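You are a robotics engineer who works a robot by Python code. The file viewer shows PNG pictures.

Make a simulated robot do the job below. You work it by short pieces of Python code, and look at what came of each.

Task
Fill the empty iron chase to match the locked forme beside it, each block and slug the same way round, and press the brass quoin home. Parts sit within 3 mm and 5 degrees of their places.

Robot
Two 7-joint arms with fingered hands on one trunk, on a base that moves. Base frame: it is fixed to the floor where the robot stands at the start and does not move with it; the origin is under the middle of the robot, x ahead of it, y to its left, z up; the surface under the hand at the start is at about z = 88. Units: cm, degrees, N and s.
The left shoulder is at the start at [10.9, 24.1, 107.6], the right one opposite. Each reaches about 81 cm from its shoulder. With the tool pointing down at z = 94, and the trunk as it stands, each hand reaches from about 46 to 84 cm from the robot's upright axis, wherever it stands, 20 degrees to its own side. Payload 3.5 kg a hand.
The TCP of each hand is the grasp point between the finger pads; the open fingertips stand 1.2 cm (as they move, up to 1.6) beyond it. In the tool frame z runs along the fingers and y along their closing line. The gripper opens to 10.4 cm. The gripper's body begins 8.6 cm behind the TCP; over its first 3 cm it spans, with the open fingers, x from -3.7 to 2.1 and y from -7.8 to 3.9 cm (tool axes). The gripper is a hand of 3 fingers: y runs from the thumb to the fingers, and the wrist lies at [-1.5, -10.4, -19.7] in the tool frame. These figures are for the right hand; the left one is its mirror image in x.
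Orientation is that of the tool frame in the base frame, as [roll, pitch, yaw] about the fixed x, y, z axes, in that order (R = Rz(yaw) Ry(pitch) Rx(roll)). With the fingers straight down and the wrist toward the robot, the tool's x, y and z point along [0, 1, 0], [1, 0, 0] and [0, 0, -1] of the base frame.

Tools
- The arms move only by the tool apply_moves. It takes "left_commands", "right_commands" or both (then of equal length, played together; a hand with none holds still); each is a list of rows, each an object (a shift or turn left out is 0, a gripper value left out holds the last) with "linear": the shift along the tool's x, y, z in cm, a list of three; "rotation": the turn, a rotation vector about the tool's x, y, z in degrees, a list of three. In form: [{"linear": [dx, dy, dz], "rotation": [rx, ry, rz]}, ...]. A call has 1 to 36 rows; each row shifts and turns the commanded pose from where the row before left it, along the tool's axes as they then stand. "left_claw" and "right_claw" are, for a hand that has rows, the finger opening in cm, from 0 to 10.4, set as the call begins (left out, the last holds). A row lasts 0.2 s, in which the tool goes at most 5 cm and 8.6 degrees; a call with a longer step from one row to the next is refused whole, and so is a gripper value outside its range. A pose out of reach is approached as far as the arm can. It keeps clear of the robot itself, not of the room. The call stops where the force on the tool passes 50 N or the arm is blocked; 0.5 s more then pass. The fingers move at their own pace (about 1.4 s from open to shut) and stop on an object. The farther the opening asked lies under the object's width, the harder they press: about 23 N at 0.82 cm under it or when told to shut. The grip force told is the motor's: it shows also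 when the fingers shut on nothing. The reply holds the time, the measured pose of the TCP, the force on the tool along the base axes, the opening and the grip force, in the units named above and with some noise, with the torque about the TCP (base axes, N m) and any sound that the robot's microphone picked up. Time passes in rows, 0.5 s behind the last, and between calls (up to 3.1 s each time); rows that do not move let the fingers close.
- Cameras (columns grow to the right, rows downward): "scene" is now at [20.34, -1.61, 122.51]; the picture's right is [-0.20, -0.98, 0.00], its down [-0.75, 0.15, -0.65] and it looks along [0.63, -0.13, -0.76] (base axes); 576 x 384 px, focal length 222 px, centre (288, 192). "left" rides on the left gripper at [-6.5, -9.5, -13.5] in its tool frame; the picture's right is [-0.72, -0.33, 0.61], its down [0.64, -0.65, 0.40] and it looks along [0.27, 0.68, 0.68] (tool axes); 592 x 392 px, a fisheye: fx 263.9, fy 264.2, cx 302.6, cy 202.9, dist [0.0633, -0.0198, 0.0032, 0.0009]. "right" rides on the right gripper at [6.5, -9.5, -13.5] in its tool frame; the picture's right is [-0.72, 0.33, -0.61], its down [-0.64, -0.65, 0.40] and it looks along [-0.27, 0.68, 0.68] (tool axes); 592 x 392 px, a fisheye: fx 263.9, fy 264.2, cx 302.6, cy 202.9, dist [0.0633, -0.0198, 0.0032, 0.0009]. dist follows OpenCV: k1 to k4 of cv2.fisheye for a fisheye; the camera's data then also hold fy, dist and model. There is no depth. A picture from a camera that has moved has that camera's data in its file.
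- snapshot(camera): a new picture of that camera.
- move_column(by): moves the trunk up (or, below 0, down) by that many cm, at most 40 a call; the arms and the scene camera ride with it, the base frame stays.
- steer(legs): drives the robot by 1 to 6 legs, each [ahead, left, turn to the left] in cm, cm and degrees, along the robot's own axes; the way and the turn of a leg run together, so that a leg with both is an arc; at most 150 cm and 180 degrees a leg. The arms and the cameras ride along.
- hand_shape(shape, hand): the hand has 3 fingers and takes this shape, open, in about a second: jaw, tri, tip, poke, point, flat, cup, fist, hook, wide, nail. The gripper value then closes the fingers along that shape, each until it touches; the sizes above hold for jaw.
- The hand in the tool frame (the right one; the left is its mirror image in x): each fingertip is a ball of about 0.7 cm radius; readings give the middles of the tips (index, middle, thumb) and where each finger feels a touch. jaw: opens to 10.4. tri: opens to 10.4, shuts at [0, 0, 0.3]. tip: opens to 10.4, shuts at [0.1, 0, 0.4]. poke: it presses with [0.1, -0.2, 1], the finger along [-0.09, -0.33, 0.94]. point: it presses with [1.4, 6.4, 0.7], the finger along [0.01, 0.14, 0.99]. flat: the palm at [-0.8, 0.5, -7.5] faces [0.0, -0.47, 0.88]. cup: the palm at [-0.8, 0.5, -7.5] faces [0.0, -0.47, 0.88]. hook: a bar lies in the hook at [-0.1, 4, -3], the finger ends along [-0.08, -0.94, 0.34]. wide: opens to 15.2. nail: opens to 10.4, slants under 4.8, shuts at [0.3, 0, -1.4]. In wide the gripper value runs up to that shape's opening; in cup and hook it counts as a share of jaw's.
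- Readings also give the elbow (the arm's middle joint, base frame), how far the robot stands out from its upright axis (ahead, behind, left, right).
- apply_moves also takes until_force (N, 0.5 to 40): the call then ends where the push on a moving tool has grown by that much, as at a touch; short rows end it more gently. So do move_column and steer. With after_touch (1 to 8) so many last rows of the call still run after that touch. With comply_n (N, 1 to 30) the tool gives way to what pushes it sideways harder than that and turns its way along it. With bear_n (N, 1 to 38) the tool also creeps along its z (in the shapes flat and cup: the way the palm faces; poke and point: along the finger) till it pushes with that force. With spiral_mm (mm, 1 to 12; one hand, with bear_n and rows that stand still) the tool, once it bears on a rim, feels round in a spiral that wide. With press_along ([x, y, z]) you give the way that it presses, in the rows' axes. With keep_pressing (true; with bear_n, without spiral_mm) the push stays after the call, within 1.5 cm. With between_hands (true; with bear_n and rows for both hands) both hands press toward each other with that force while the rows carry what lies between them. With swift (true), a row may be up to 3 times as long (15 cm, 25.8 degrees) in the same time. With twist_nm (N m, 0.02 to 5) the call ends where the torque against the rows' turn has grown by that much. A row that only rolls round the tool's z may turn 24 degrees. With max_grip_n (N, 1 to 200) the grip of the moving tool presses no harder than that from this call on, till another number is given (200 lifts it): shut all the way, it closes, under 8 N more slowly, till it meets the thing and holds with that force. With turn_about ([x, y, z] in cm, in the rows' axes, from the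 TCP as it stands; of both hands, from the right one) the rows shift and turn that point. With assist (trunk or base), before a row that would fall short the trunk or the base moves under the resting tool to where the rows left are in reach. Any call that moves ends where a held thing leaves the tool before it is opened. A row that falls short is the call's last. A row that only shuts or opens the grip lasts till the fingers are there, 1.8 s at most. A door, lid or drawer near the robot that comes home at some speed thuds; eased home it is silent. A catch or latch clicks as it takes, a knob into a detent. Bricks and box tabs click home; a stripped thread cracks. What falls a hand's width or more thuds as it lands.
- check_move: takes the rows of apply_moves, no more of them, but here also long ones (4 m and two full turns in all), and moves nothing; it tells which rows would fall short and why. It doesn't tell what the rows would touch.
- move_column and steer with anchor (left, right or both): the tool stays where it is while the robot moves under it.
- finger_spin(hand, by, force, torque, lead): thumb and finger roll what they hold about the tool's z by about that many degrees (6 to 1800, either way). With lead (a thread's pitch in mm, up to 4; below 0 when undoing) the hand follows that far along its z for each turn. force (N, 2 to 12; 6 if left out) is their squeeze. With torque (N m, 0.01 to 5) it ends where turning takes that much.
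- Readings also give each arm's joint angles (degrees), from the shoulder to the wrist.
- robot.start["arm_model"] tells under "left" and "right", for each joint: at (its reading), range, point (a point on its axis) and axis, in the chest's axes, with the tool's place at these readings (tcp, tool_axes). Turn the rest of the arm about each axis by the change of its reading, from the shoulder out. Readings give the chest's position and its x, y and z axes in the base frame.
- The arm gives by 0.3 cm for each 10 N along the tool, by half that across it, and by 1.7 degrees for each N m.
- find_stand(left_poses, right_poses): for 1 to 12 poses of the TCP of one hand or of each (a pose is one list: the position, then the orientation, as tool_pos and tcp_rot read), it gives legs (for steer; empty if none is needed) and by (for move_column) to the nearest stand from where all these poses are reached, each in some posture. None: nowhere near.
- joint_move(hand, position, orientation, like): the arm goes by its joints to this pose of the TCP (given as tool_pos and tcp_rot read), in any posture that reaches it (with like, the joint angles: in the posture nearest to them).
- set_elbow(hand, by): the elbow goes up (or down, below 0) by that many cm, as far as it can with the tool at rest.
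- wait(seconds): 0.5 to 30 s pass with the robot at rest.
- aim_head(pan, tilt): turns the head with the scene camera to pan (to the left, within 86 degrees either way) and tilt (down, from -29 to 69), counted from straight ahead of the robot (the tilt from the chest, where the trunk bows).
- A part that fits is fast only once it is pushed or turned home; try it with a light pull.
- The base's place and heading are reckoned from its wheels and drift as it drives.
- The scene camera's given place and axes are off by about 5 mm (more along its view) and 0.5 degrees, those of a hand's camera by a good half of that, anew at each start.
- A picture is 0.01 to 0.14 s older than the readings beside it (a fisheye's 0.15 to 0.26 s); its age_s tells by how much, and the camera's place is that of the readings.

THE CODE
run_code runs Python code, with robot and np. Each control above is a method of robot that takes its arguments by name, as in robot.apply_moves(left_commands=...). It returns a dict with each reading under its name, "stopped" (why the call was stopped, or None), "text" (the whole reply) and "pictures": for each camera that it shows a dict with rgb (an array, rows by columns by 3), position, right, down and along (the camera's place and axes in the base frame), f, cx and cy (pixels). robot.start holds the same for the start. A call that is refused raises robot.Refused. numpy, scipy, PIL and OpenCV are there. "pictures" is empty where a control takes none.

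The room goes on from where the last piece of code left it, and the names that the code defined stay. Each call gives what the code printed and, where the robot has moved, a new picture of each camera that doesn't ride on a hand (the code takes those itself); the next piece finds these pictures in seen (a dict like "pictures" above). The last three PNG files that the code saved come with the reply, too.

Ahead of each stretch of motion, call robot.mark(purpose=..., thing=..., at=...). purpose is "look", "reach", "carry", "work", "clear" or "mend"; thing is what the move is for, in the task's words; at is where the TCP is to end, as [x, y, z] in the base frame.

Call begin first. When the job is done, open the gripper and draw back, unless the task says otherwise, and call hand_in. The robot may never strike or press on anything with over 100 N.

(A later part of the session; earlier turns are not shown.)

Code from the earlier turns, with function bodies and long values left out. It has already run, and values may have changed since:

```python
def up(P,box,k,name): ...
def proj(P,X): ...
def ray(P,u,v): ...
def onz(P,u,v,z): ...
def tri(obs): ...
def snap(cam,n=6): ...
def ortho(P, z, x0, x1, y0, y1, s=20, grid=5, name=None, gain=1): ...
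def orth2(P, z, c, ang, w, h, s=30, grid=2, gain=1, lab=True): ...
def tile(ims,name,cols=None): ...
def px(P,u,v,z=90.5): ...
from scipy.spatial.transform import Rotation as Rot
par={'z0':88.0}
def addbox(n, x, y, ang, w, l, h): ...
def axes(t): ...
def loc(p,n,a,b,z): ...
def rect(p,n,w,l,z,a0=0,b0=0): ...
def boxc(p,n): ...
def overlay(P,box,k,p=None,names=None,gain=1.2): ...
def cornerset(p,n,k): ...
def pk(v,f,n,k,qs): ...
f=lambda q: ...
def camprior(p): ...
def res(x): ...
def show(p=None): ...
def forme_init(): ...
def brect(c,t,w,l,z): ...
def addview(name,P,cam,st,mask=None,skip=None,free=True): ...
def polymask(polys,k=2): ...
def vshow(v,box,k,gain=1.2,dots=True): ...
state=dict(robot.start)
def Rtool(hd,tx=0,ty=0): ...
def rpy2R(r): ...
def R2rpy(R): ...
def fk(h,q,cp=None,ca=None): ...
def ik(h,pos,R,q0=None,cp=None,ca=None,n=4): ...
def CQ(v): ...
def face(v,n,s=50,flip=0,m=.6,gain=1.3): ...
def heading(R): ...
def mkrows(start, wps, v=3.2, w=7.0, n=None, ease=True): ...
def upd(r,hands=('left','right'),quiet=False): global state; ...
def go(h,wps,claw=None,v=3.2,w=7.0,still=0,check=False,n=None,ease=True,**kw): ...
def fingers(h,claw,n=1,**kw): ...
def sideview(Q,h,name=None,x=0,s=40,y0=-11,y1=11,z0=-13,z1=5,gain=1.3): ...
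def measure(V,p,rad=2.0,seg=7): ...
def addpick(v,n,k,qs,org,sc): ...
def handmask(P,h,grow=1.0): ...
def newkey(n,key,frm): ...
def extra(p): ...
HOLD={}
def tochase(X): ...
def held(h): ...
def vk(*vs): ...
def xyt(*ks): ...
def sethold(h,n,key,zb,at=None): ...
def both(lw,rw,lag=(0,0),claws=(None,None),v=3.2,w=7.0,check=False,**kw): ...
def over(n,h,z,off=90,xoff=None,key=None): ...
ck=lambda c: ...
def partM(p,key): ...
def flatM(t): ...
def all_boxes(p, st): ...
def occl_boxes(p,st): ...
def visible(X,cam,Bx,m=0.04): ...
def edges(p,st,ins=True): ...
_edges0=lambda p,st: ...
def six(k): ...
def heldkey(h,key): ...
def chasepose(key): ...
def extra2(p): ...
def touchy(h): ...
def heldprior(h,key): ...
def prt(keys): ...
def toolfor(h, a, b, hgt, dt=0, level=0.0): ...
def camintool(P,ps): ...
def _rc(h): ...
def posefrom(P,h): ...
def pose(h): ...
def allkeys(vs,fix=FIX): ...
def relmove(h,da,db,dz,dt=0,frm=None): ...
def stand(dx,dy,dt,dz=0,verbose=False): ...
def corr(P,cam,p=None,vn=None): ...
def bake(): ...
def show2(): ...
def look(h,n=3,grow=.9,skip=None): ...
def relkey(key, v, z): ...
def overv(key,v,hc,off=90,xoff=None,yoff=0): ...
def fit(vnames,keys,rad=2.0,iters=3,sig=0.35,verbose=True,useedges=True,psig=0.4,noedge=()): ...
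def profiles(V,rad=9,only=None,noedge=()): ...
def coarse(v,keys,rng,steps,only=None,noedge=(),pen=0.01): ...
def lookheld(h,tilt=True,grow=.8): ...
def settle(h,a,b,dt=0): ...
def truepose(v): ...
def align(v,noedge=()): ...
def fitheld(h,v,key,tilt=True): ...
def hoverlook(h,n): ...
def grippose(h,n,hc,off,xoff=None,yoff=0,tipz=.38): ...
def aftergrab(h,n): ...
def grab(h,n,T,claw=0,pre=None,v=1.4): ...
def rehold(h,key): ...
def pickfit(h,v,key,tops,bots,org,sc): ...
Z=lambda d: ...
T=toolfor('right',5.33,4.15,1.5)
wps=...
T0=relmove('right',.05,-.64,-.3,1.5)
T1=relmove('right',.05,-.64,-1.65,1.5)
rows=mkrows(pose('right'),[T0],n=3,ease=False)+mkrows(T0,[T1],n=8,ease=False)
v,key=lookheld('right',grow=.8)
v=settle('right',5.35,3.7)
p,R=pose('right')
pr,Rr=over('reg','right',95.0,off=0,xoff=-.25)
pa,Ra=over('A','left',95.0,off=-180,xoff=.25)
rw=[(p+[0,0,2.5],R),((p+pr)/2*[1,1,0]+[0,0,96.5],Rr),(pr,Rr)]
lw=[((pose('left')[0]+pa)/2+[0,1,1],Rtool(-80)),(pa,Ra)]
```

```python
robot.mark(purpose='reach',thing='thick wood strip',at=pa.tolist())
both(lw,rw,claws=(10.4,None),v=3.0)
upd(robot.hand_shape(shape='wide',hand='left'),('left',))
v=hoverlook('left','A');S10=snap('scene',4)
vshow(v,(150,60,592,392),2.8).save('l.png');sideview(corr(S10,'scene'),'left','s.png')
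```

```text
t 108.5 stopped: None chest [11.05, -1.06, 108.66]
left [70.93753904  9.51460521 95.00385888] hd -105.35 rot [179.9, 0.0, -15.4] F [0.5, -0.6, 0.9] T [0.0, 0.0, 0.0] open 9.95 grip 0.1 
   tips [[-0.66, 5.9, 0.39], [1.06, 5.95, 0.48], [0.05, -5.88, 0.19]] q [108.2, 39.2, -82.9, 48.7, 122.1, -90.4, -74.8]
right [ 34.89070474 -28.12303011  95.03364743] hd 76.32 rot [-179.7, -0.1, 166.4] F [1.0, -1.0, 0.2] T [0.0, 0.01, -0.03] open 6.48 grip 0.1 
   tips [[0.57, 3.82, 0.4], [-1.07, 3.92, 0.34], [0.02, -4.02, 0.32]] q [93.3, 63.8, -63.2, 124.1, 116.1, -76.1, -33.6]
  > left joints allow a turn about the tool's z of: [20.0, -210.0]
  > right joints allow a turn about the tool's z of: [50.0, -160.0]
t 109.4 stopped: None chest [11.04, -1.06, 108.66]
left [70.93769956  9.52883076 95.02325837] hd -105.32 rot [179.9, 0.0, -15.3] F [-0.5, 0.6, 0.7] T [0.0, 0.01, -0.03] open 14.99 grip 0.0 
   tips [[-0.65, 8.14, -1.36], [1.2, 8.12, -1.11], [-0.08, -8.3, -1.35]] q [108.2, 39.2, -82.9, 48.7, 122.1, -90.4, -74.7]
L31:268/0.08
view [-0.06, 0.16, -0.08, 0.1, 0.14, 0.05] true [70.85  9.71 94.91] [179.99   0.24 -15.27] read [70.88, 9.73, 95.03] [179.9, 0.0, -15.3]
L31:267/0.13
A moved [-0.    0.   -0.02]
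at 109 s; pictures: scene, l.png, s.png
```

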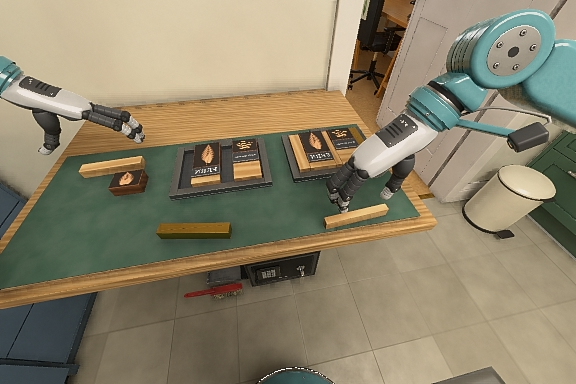

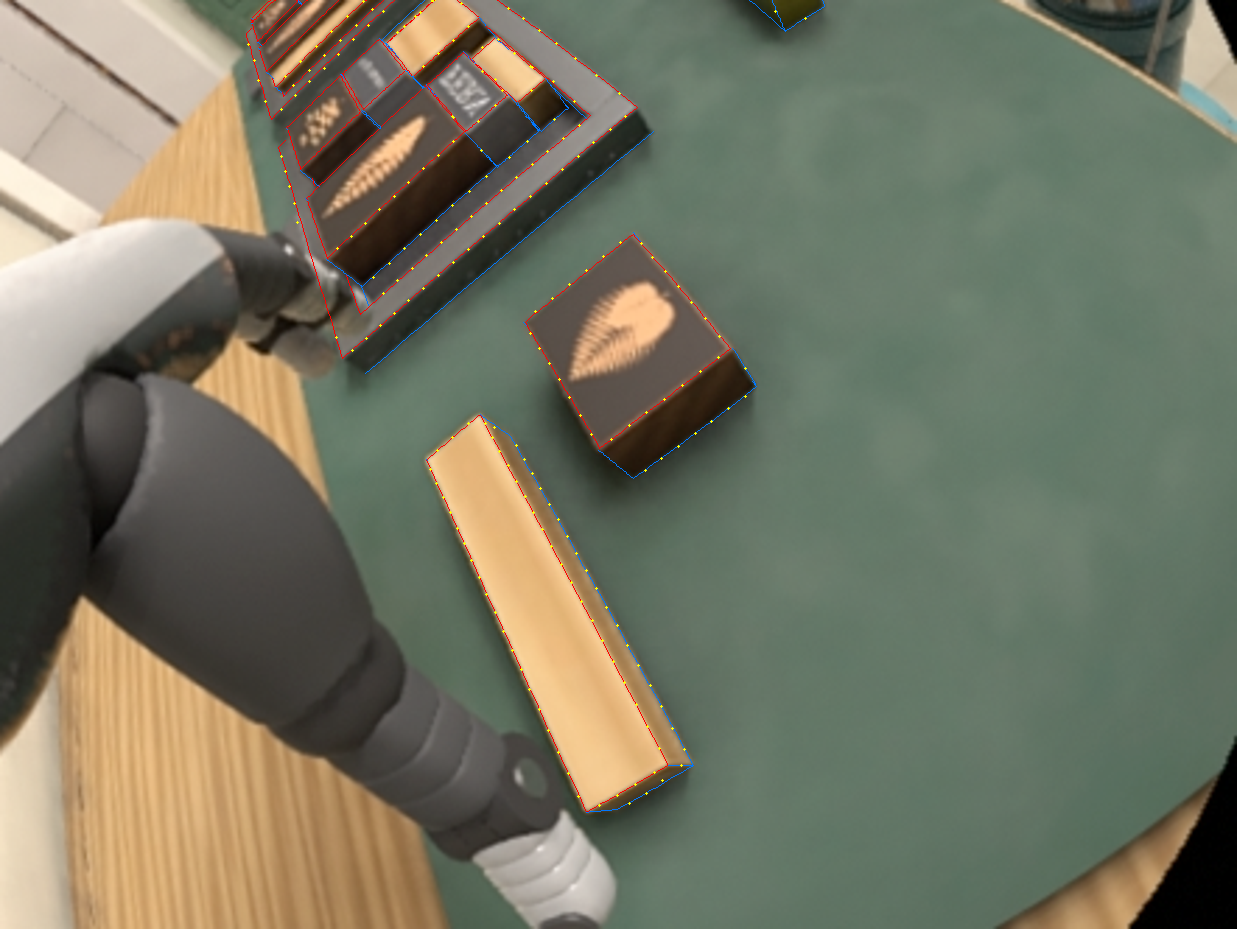

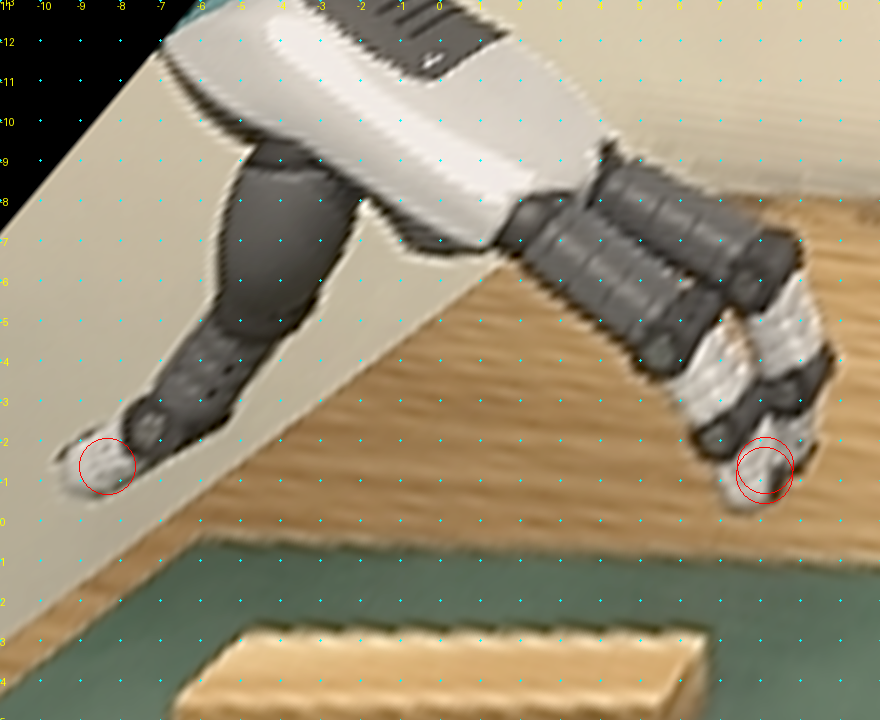

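```python
T=over('A','left',92.6,off=-180,xoff=.22)
robot.mark(purpose='reach',thing='thick wood strip',at=over('A','left',90.4,off=-180,xoff=.22)[0].tolist())
go('left',[T],v=.8,claw=13.0)
S11=snap('scene',4);v=look('left');align(v)
sideview(corr(S11,'scene'),'left','s.png');vshow(v,(150,60,592,392),2.8).save('l.png')
```

```text
t 110.9 stopped: None chest [11.04, -1.06, 108.66]
left [70.8943105   9.71904831 92.6866275 ] hd -105.34 rot [179.8, 0.0, -15.4] F [0.1, -0.1, -0.1] T [0.03, -0.01, -0.02] open 13.02 grip 0.1 
   tips [[-0.63, 7.11, -0.49], [1.16, 7.1, -0.39], [0.02, -7.23, -0.66]] q [105.5, 39.7, -82.5, 49.7, 121.5, -88.3, -75.8]
  > left joints allow a turn about the tool's z of: [20.0, -220.0]
L32:271/0.08
view [0.01, -0.02, -0.06, 0.12, 0.05, 0.07] true [70.9   9.73 92.6 ] [-179.99    0.23  -15.28] read [71.06, 9.65, 92.68] [179.8, 0.0, -15.4]
at 111 s; pictures: scene, s.png, l.png
```

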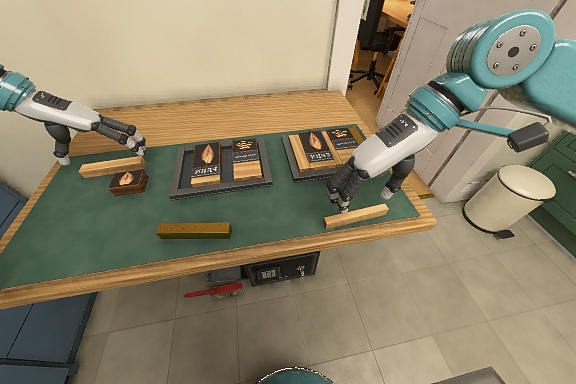

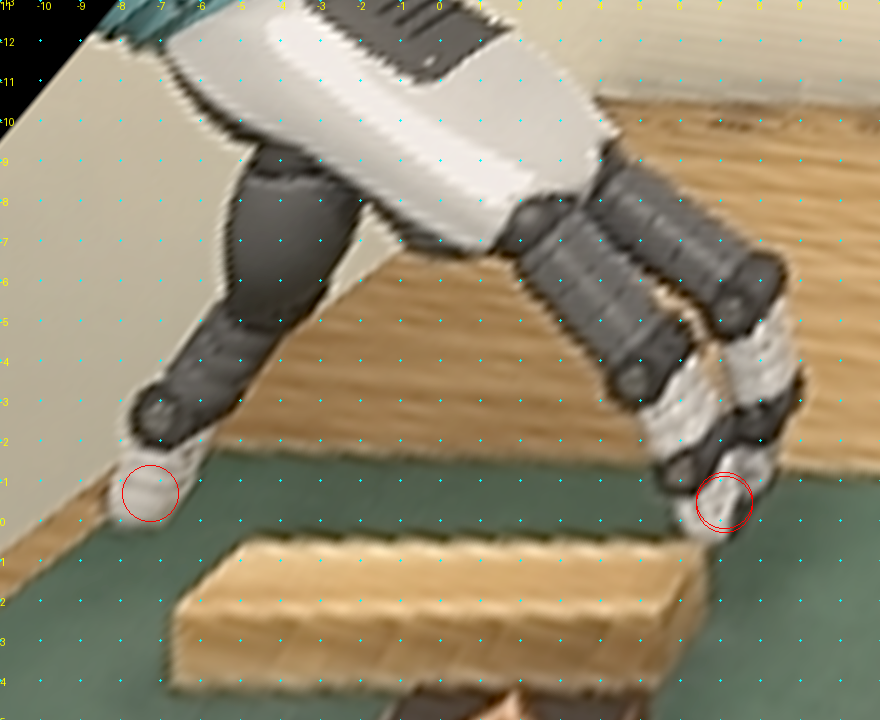

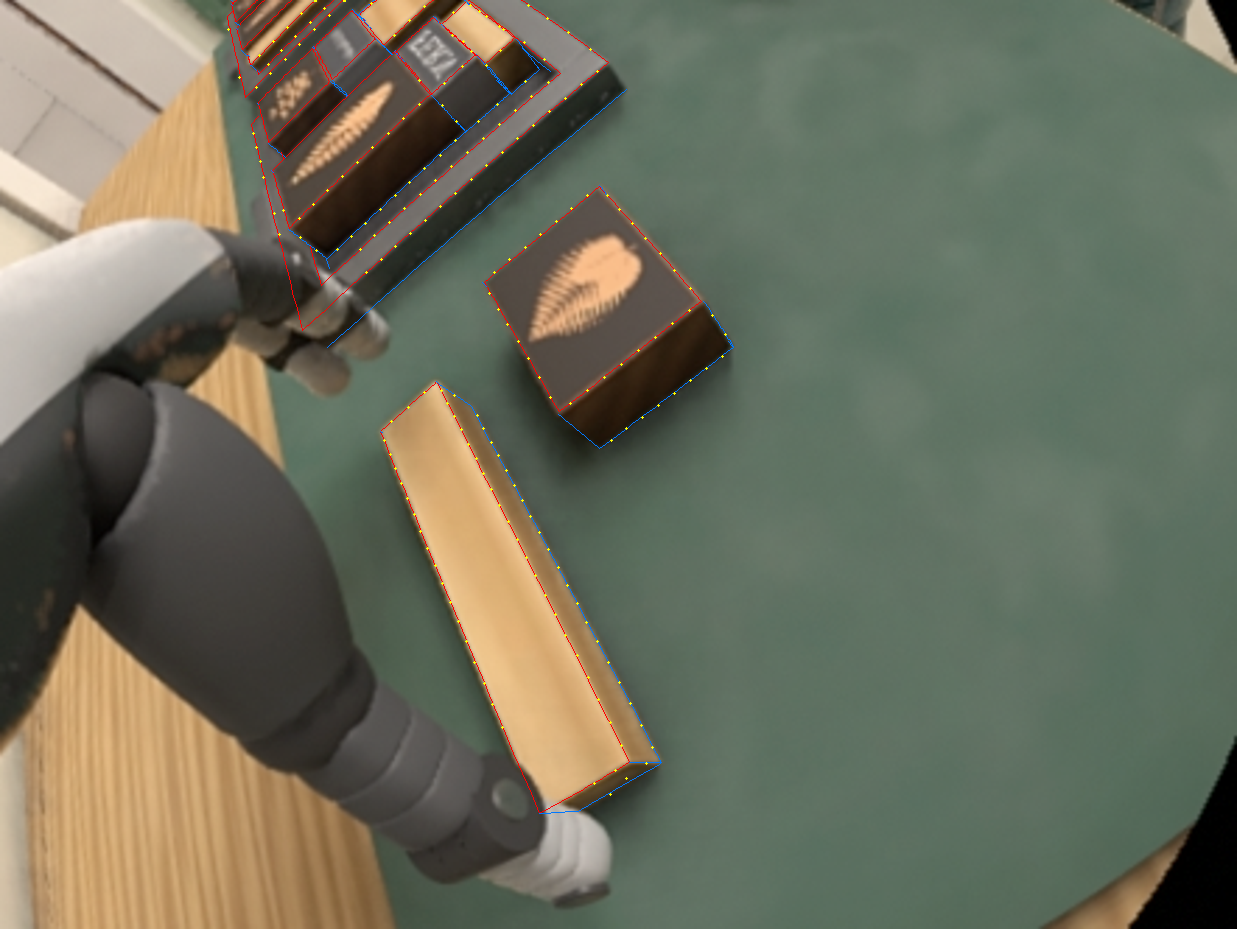

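```python
p,R=over('A','left',90.40,off=-180,xoff=.22);T=(p,R@Rot.from_rotvec(np.radians([-1.1,0,0])).as_matrix())
v=grab('left','A',T,claw=11.0,v=.8)
S12=snap('scene',4);sideview(corr(S12,'scene'),'left','s.png')
if v: vshow(v,(200,120,480,392),4).save('l.png')
```

```text
t 112.3 stopped: None chest [11.05, -1.05, 108.66]
left [70.86693807  9.56574632 90.40895988] hd -105.78 rot [179.3, -0.4, -15.9] F [-0.4, -0.6, 0.4] T [-0.02, 0.0, 0.04] open 13.02 grip 0.0 
   tips [[-0.64, 7.18, -0.55], [1.14, 7.14, -0.4], [0.02, -7.23, -0.66]] q [102.6, 40.4, -81.7, 50.8, 121.2, -86.3, -77.5]
  > left joints allow a turn about the tool's z of: [20.0, -220.0]
t 113.8 stopped: None chest [11.01, -1.06, 108.67]
left [70.90570261  9.77326296 90.66350242] hd -105.80 rot [179.2, -0.4, -15.9] F [0.5, 1.6, 4.3] T [-0.01, 0.02, 0.03] open 11.32 grip 15.4 
   tips [[-0.63, 6.25, 0.09], [1.11, 6.28, 0.18], [-0.03, -6.73, -0.19]] q [102.6, 40.5, -81.6, 50.7, 121.4, -86.4, -77.5]
  > left_mean force: [0.08, 0.1, 1.52]
  > left_touch: [[-0.62, 5.77, -0.28], [1.12, 5.79, 0.1], [-0.12, -6.19, -0.5]]
  > right_mean force: [-0.25, -0.08, 0.1]
  > left joints allow a turn about the tool's z of: [20.0, -220.0]
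L33:233/0.20
view [-0.09, -0.03, -0.1, 0.13, 0.04, 0.13] true [70.83  9.78 90.54] [179.13  -0.19 -15.67] read [70.88, 9.6, 90.76] [179.2, -0.4, -15.9]
L33:233/0.12
A_18.x=71.05(0.02) A_18.y=9.78(0.06) A_18.t=74.54(0.13)
part bottom middle in tool [ 0.21 -0.08  1.45] turn 180.21
touch y -0.20500000000000052
at 114 s; pictures: scene, s.png, l.png
```

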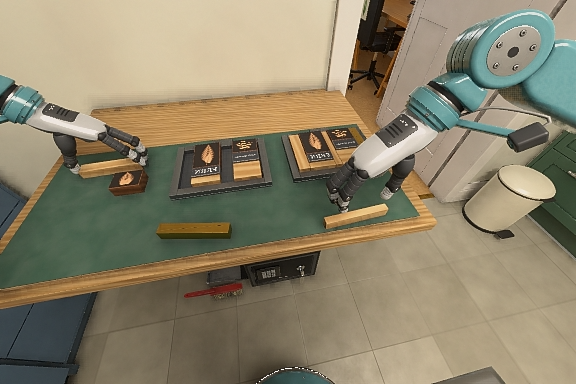

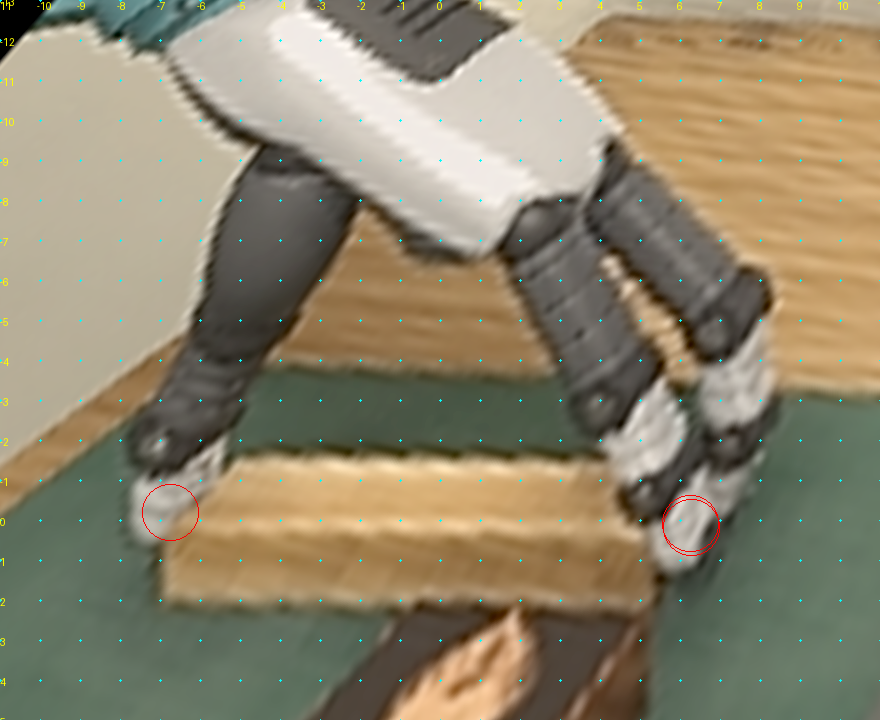

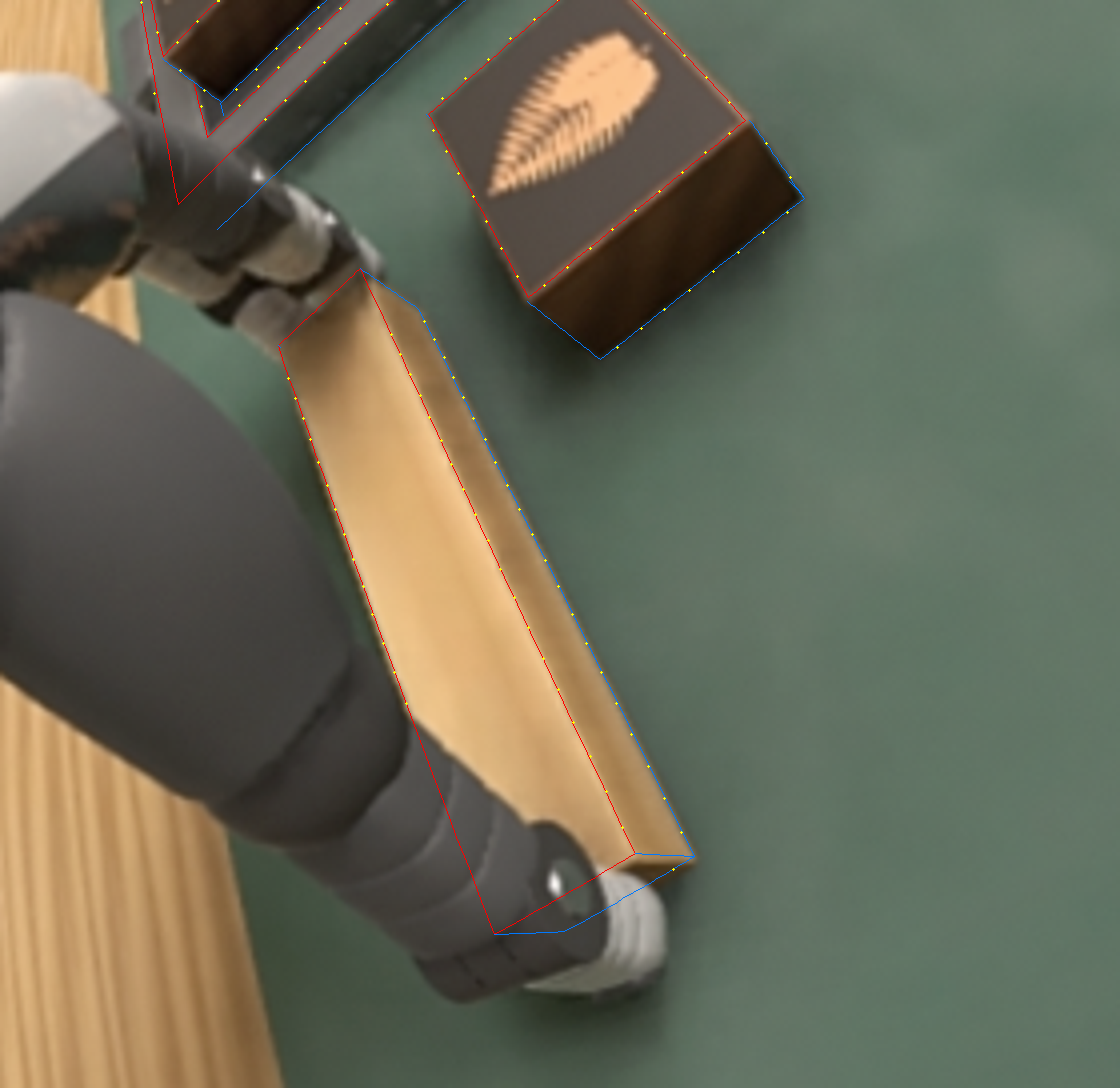

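```python
p,R=pose('left')
robot.mark(purpose='carry',thing='thick wood strip',at=loc(par,'ch',-7.15,0,92.5).tolist())
go('left',[(p+[0,0,1.0],R)],n=3,still=2)
if not state['stopped']:
    v,key=lookheld('left',grow=.8);rehold('left',key)
    vshow(v,(200,120,480,392),4).save('l.png')
```

```text
t 115.2 stopped: None chest [11.13, -1.09, 108.46]
left [70.98408915  9.73990529 91.55353901] hd -105.88 rot [179.3, -0.4, -15.9] F [-0.1, -0.2, -0.6] T [-0.01, 0.01, -0.01] open 11.34 grip 9.5 
   tips [[-0.61, 6.4, 0.05], [1.06, 6.44, 0.08], [-0.01, -6.62, -0.15]] q [105.6, 40.6, -85.6, 50.7, 124.3, -86.2, -77.5]
  > left_mean force: [-0.23, 0.15, -0.39]
  > left_touch: [[-0.7, 5.85, -0.25], [1.07, 5.94, 0.07], [0.05, -6.02, -0.45]]
  > right_mean force: [0.31, 0.18, -0.23]
  > left joints allow a turn about the tool's z of: [20.0, -220.0]
L34:218/0.19
view [-0.11, -0.04, -0.08, 0.12, 0.15, 0.15] true [70.87  9.73 91.44] [ 1.7927e+02 -1.5000e-01 -1.5730e+01] read [70.95, 9.75, 91.6] [179.3, -0.4, -15.9]
by hand pose (array([-23.43,   3.94]), 'turn -87.18', 'dz 0.51 ra 0.1 rb 0.0')
L34:259/0.09
L34:258/0.08
by picture (array([-23.46,   4.01]), 'turn -87.27', 'dz 0.47 ra 0.5 rb -3.4') [0.03, 0.05, 0.36, 0.06, 0.9, 0.52]
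in tool [ 0.28 -0.1   1.49] up [-0.056  0.021 -0.998] turn 180.13
at 115 s; pictures: scene, l.png
```

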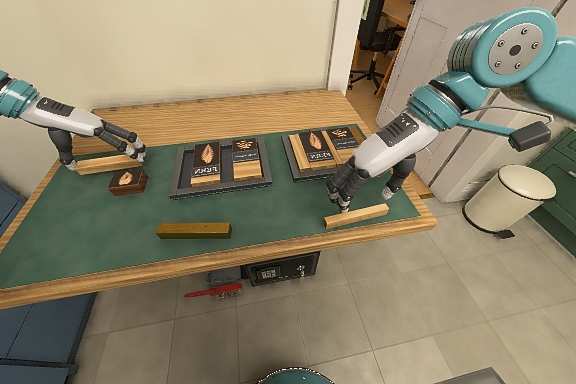

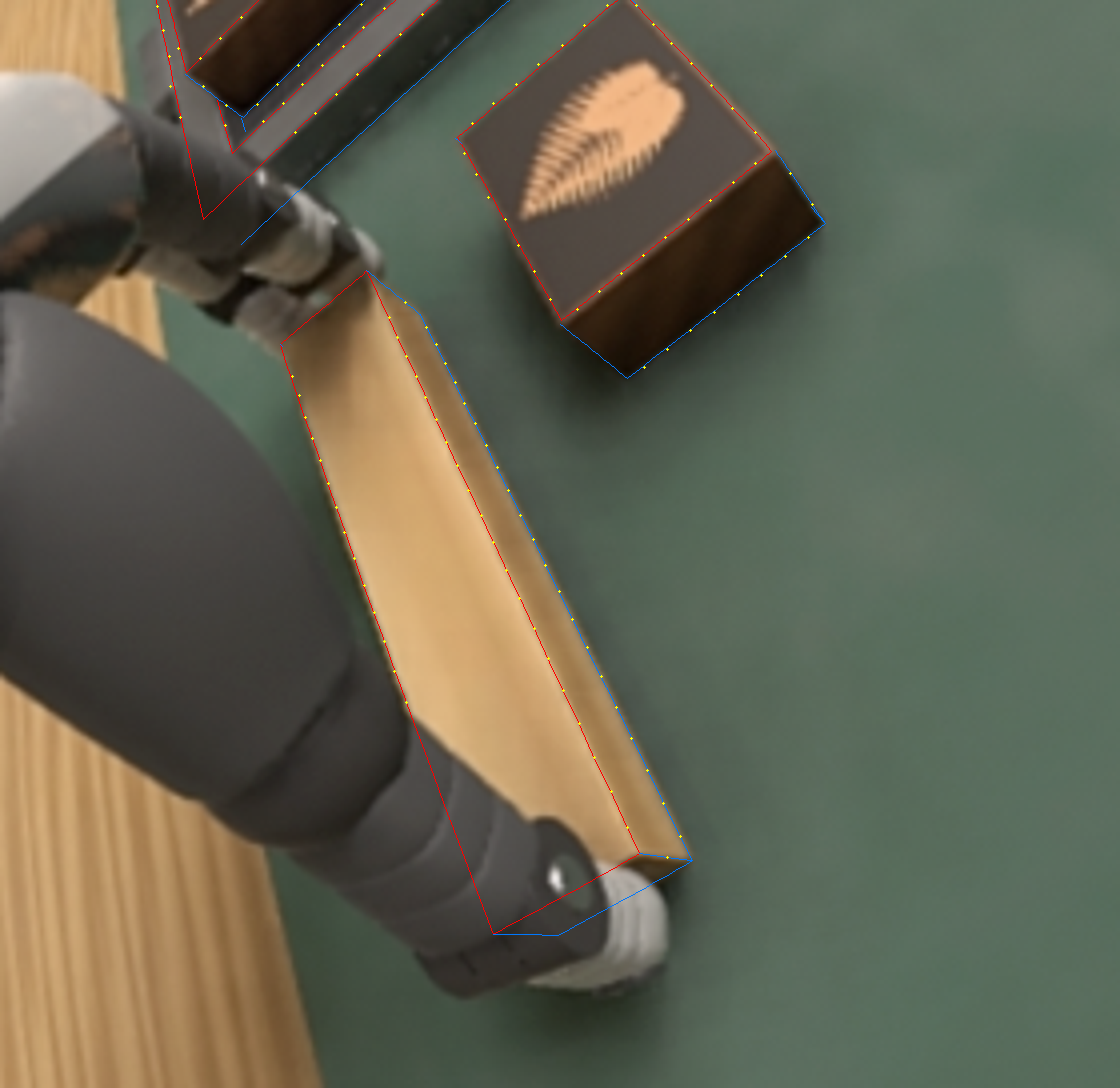

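```python
HOLD['left']['R']=HOLD['left']['R']@np.diag([-1,-1,1.])
p,R=pose('left');T=toolfor('left',-7.2,0,1.7,level=.6);print(T[0],R2rpy(T[1]))
Tt=Rot.from_rotvec(np.radians([-1,0,0])).as_matrix()
robot.mark(purpose='carry',thing='thick wood strip',at=T[0].tolist())
wps=[(p+[0,-.3,2.3],Rtool(-104)@Tt),(np.array([68,2.5,94.3]),Rtool(-65)@Tt),(T[0]*[1,1,0]+[.6,1.0,94.2],Rtool(-22)@Tt),(T[0]+[0,.1,.8],T[1]),T]
go('left',wps,v=1.8,w=4.8)
if not state['stopped']:
    v,key=lookheld('left',grow=.8);rehold('left',key)
    vshow(v,(200,110,480,392),4).save('l.png')
```

```text
[62.25029289 -4.67474852 92.67938353] [179.28051318   1.94294815  71.56438392]
t 120.1 stopped: None chest [11.22, -1.16, 108.45]
left [62.18550371 -4.6736676  92.9071366 ] hd -18.91 rot [179.0, 2.2, 71.0] F [-0.7, -0.7, -1.3] T [-0.06, 0.03, -0.01] open 11.33 grip 9.2 
   tips [[-0.61, 6.4, 0.05], [1.06, 6.44, 0.08], [-0.01, -6.62, -0.15]] q [122.0, 36.7, -103.6, 109.3, 65.6, -69.8, 78.9]
  > left_touch: [[-0.59, 5.85, -0.14], [1.07, 5.88, 0.09], [-0.03, -6.07, -0.53]]
  > left joints allow a turn about the tool's z of: [150.0, -140.0]
L35:402/0.20
view [-0.03, -0.09, -0.17, 0.12, 0.22, 0.02] true [62.11 -4.74 92.7 ] [179.21   2.33  71.08] read [62.19, -4.58, 92.85] [179.0, 2.2, 71.0]
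by hand pose (array([-7.09, -0.11]), 'turn -0.47', 'dz 1.72 ra -0.4 rb 0.9')
L35:451/0.20
L35:418/0.20
by picture (array([-7.12, -0.14]), 'turn -1.13', 'dz 1.67 ra 1.1 rb 0.8') [0.07, 0.06, 0.68, 0.08, 1.63, 0.85]
in tool [ 0.32 -0.13  1.54] up [-0.055 -0.006 -0.998] turn -0.58
at 120 s; pictures: scene, l.png
```

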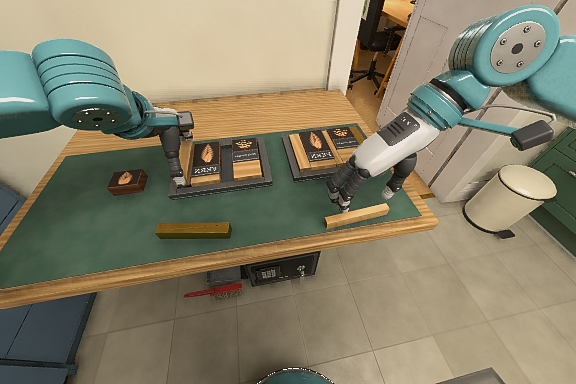

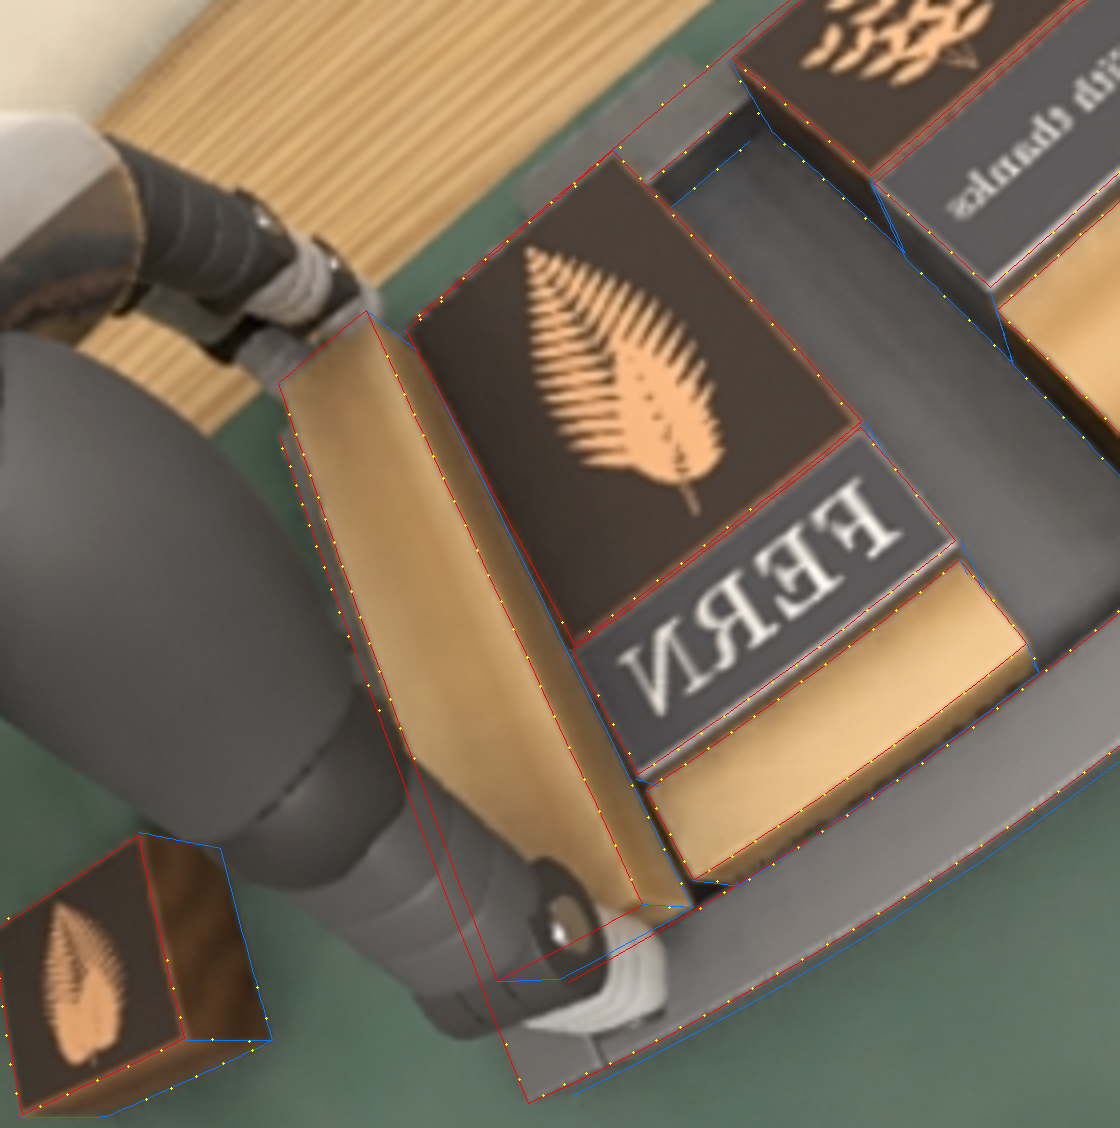

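```python
fit([v],six(key),rad=2.5,iters=2);fit([v],six(key),rad=1.3,iters=1);print(chasepose(key))
tile([vshow(u,(330,300,400,370),9,dots=False) for u in('L34',v)]+[vshow(u,(255,165,325,235),9,dots=False) for u in('L34',v)],'l.png',2)
```

```text
L35:436/0.25
L35:417/0.20
(array([-7.12, -0.14]), 'turn -1.19', 'dz 1.68 ra 1.3 rb 0.8')
at 120 s; pictures: l.png
```

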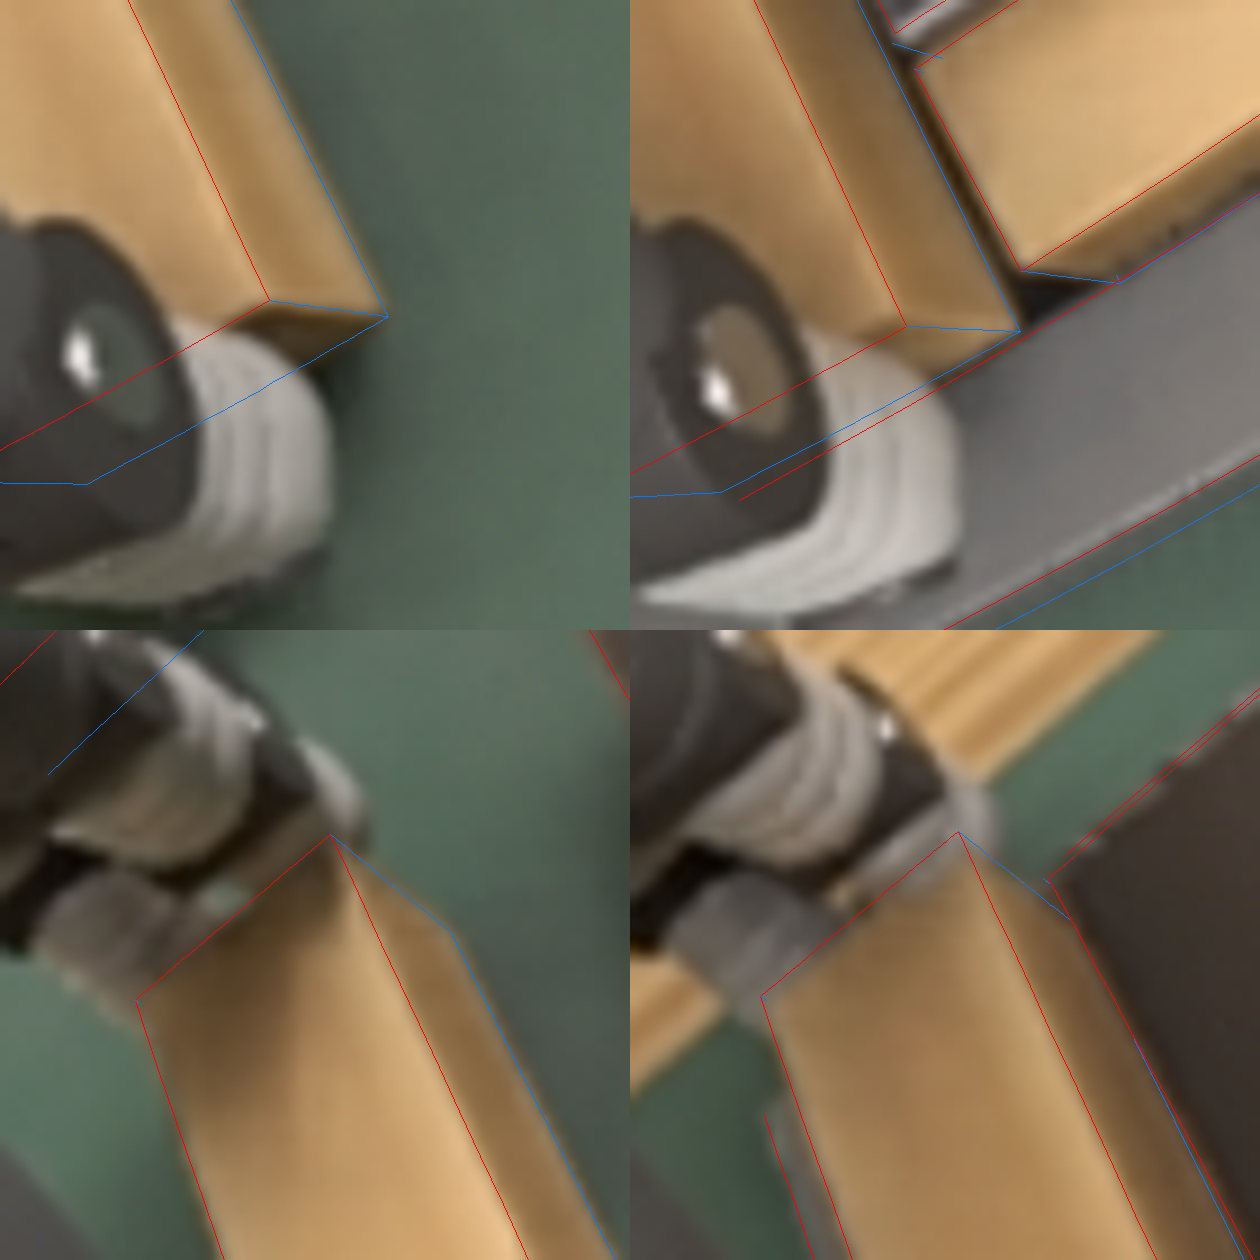

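```python
T0=relmove('left',-.06,.14,-.25,1.0);T1=relmove('left',-.06,.14,-1.45,1.0)
robot.mark(purpose='carry',thing='thick wood strip',at=T1[0].tolist())
rows=mkrows(pose('left'),[T0],n=2,ease=False)+mkrows(T0,[T1],n=7,ease=False)
upd(robot.apply_moves(left_commands=rows,until_force=2.5),('left',))
v,key=lookheld('left',grow=.8)
vshow(v,(200,110,480,392),4).save('l.png')
```

```text
t 122.0 stopped: stopped in row 7 (left hand): the force on the tool changed by as much as was asked; the commanded pose now lies on the row's line, as far along as the tool got chest [11.21, -1.17, 108.45]
left [62.42828127 -4.76796906 92.07149641] hd -17.92 rot [179.1, 2.3, 72.0] F [-0.5, -0.3, -0.9] T [-0.04, 0.02, 0.03] open 11.32 grip 10.3 
   tips [[-0.61, 6.37, 0.18], [1.11, 6.41, 0.22], [-0.01, -6.62, -0.15]] q [121.0, 36.4, -103.8, 108.9, 64.4, -70.0, 80.1]
  > left_touch: [[-0.6, 5.9, -0.14], [1.11, 5.79, 0.14], [0.02, -6.1, -0.48]]
  > left joints allow a turn about the tool's z of: [150.0, -130.0]
  > stopped in row 7 (left hand): the force on the tool changed by as much as was asked; the commanded pose now lies on the row's line, as far along as the tool got
L36:444/0.23
view [-0.02, -0.01, -0.1, 0.07, 0.19, 0.06] true [62.36 -4.75 91.94] [179.13   2.38  72.1 ] read [62.47, -4.62, 92.04] [179.1, 2.3, 72.0]
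by hand pose (array([-7.19,  0.1 ]), 'turn -0.10', 'dz 0.91 ra 1.2 rb 0.8')
L36:445/0.20
L36:423/0.20
by picture (array([-7.23,  0.06]), 'turn 0.48', 'dz 0.91 ra -0.9 rb 1.3') [0.07, 0.08, 0.61, 0.09, 1.51, 1.29]
at 122 s; pictures: scene, l.png
```

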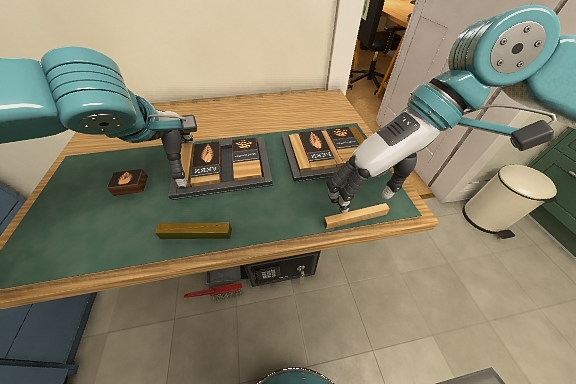

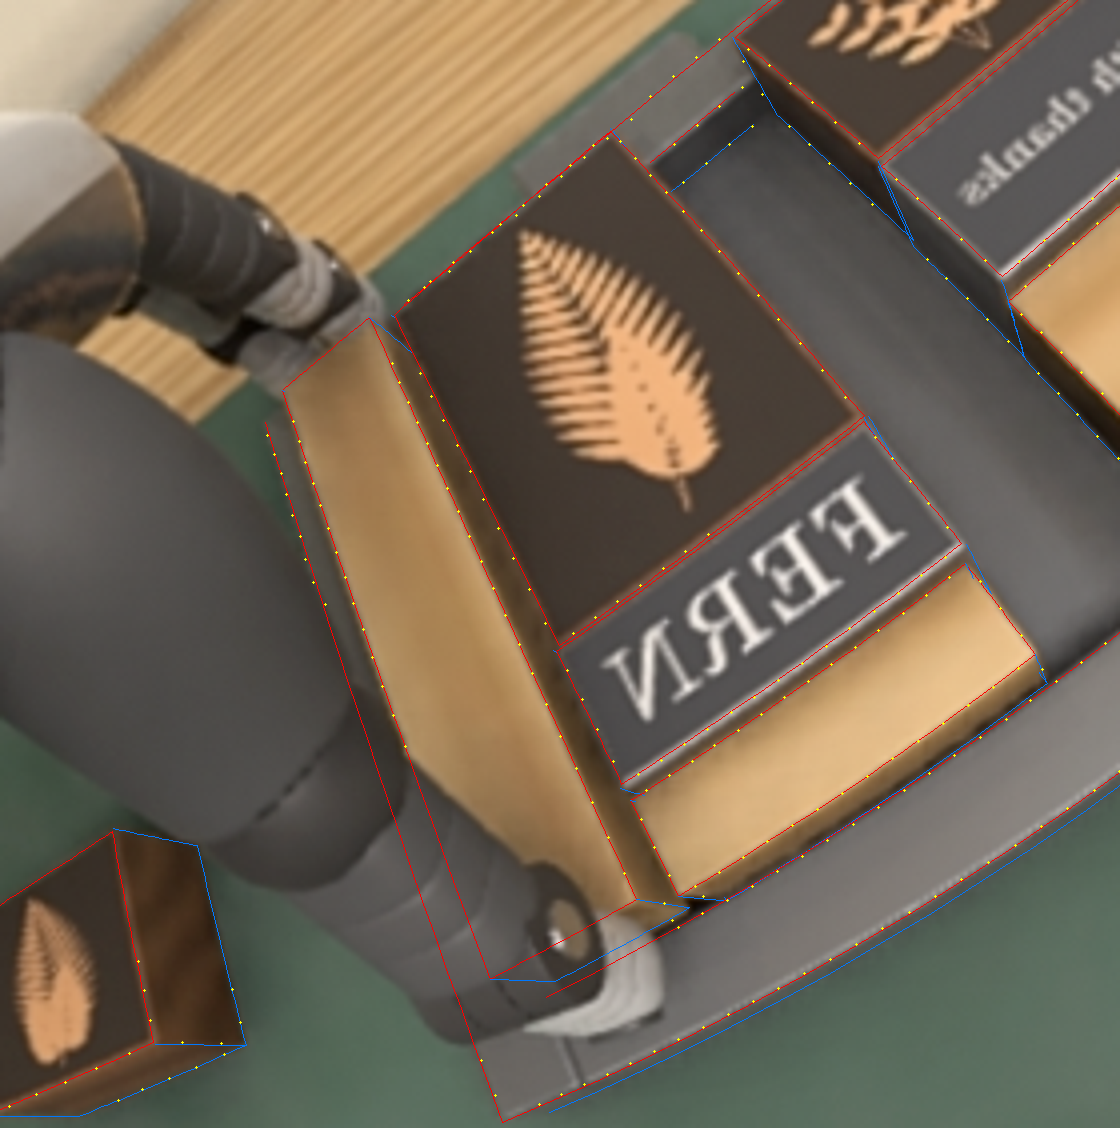

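```python
T0=relmove('left',0,-.13,.03,0);T1=relmove('left',0,-.13,-.7,0)
rows=mkrows(pose('left'),[T0],n=1,ease=False)+mkrows(T0,[T1],n=5,ease=False)
upd(robot.apply_moves(left_commands=rows,until_force=2.5),('left',))
v,key=lookheld('left',grow=.8)
vshow(v,(200,110,480,392),4).save('l.png')
```

```text
t 124.3 stopped: stopped in row 6 (left hand): the force on the tool changed by as much as was asked; the commanded pose now lies on the row's line, as far along as the tool got chest [11.2, -1.16, 108.45]
left [62.37418284 -4.66195713 91.55407822] hd -17.87 rot [178.9, 2.1, 72.0] F [0.3, -0.4, 0.7] T [-0.02, -0.1, 0.0] open 11.49 grip 9.2 
   tips [[-0.63, 6.43, -0.02], [1.02, 6.38, 0.17], [-0.01, -6.62, -0.15]] q [120.4, 36.5, -104.0, 109.4, 63.3, -69.9, 80.9]
  > left_touch: [[-0.62, 5.95, -0.08], [1.13, 6.06, 0.26], [0.06, -6.08, -0.38]]
  > left joints allow a turn about the tool's z of: [150.0, -140.0]
  > stopped in row 6 (left hand): the force on the tool changed by as much as was asked; the commanded pose now lies on the row's line, as far along as the tool got
L37:402/0.19
view [-0.03, -0.07, -0.12, 0.08, 0.28, 0.04] true [62.28 -4.71 91.39] [179.07   2.32  72.13] read [62.27, -4.6, 91.56] [178.9, 2.1, 72.0]
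by hand pose (array([-7.2 ,  0.01]), 'turn -0.08', 'dz 0.36 ra 1.2 rb 0.9')
L37:430/0.20
L37:405/0.18
by picture (array([-7.22,  0.07]), 'turn 0.01', 'dz 0.34 ra -0.3 rb 0.7') [0.07, 0.08, 0.65, 0.09, 1.53, 1.24]
at 124 s; pictures: scene, l.png
```

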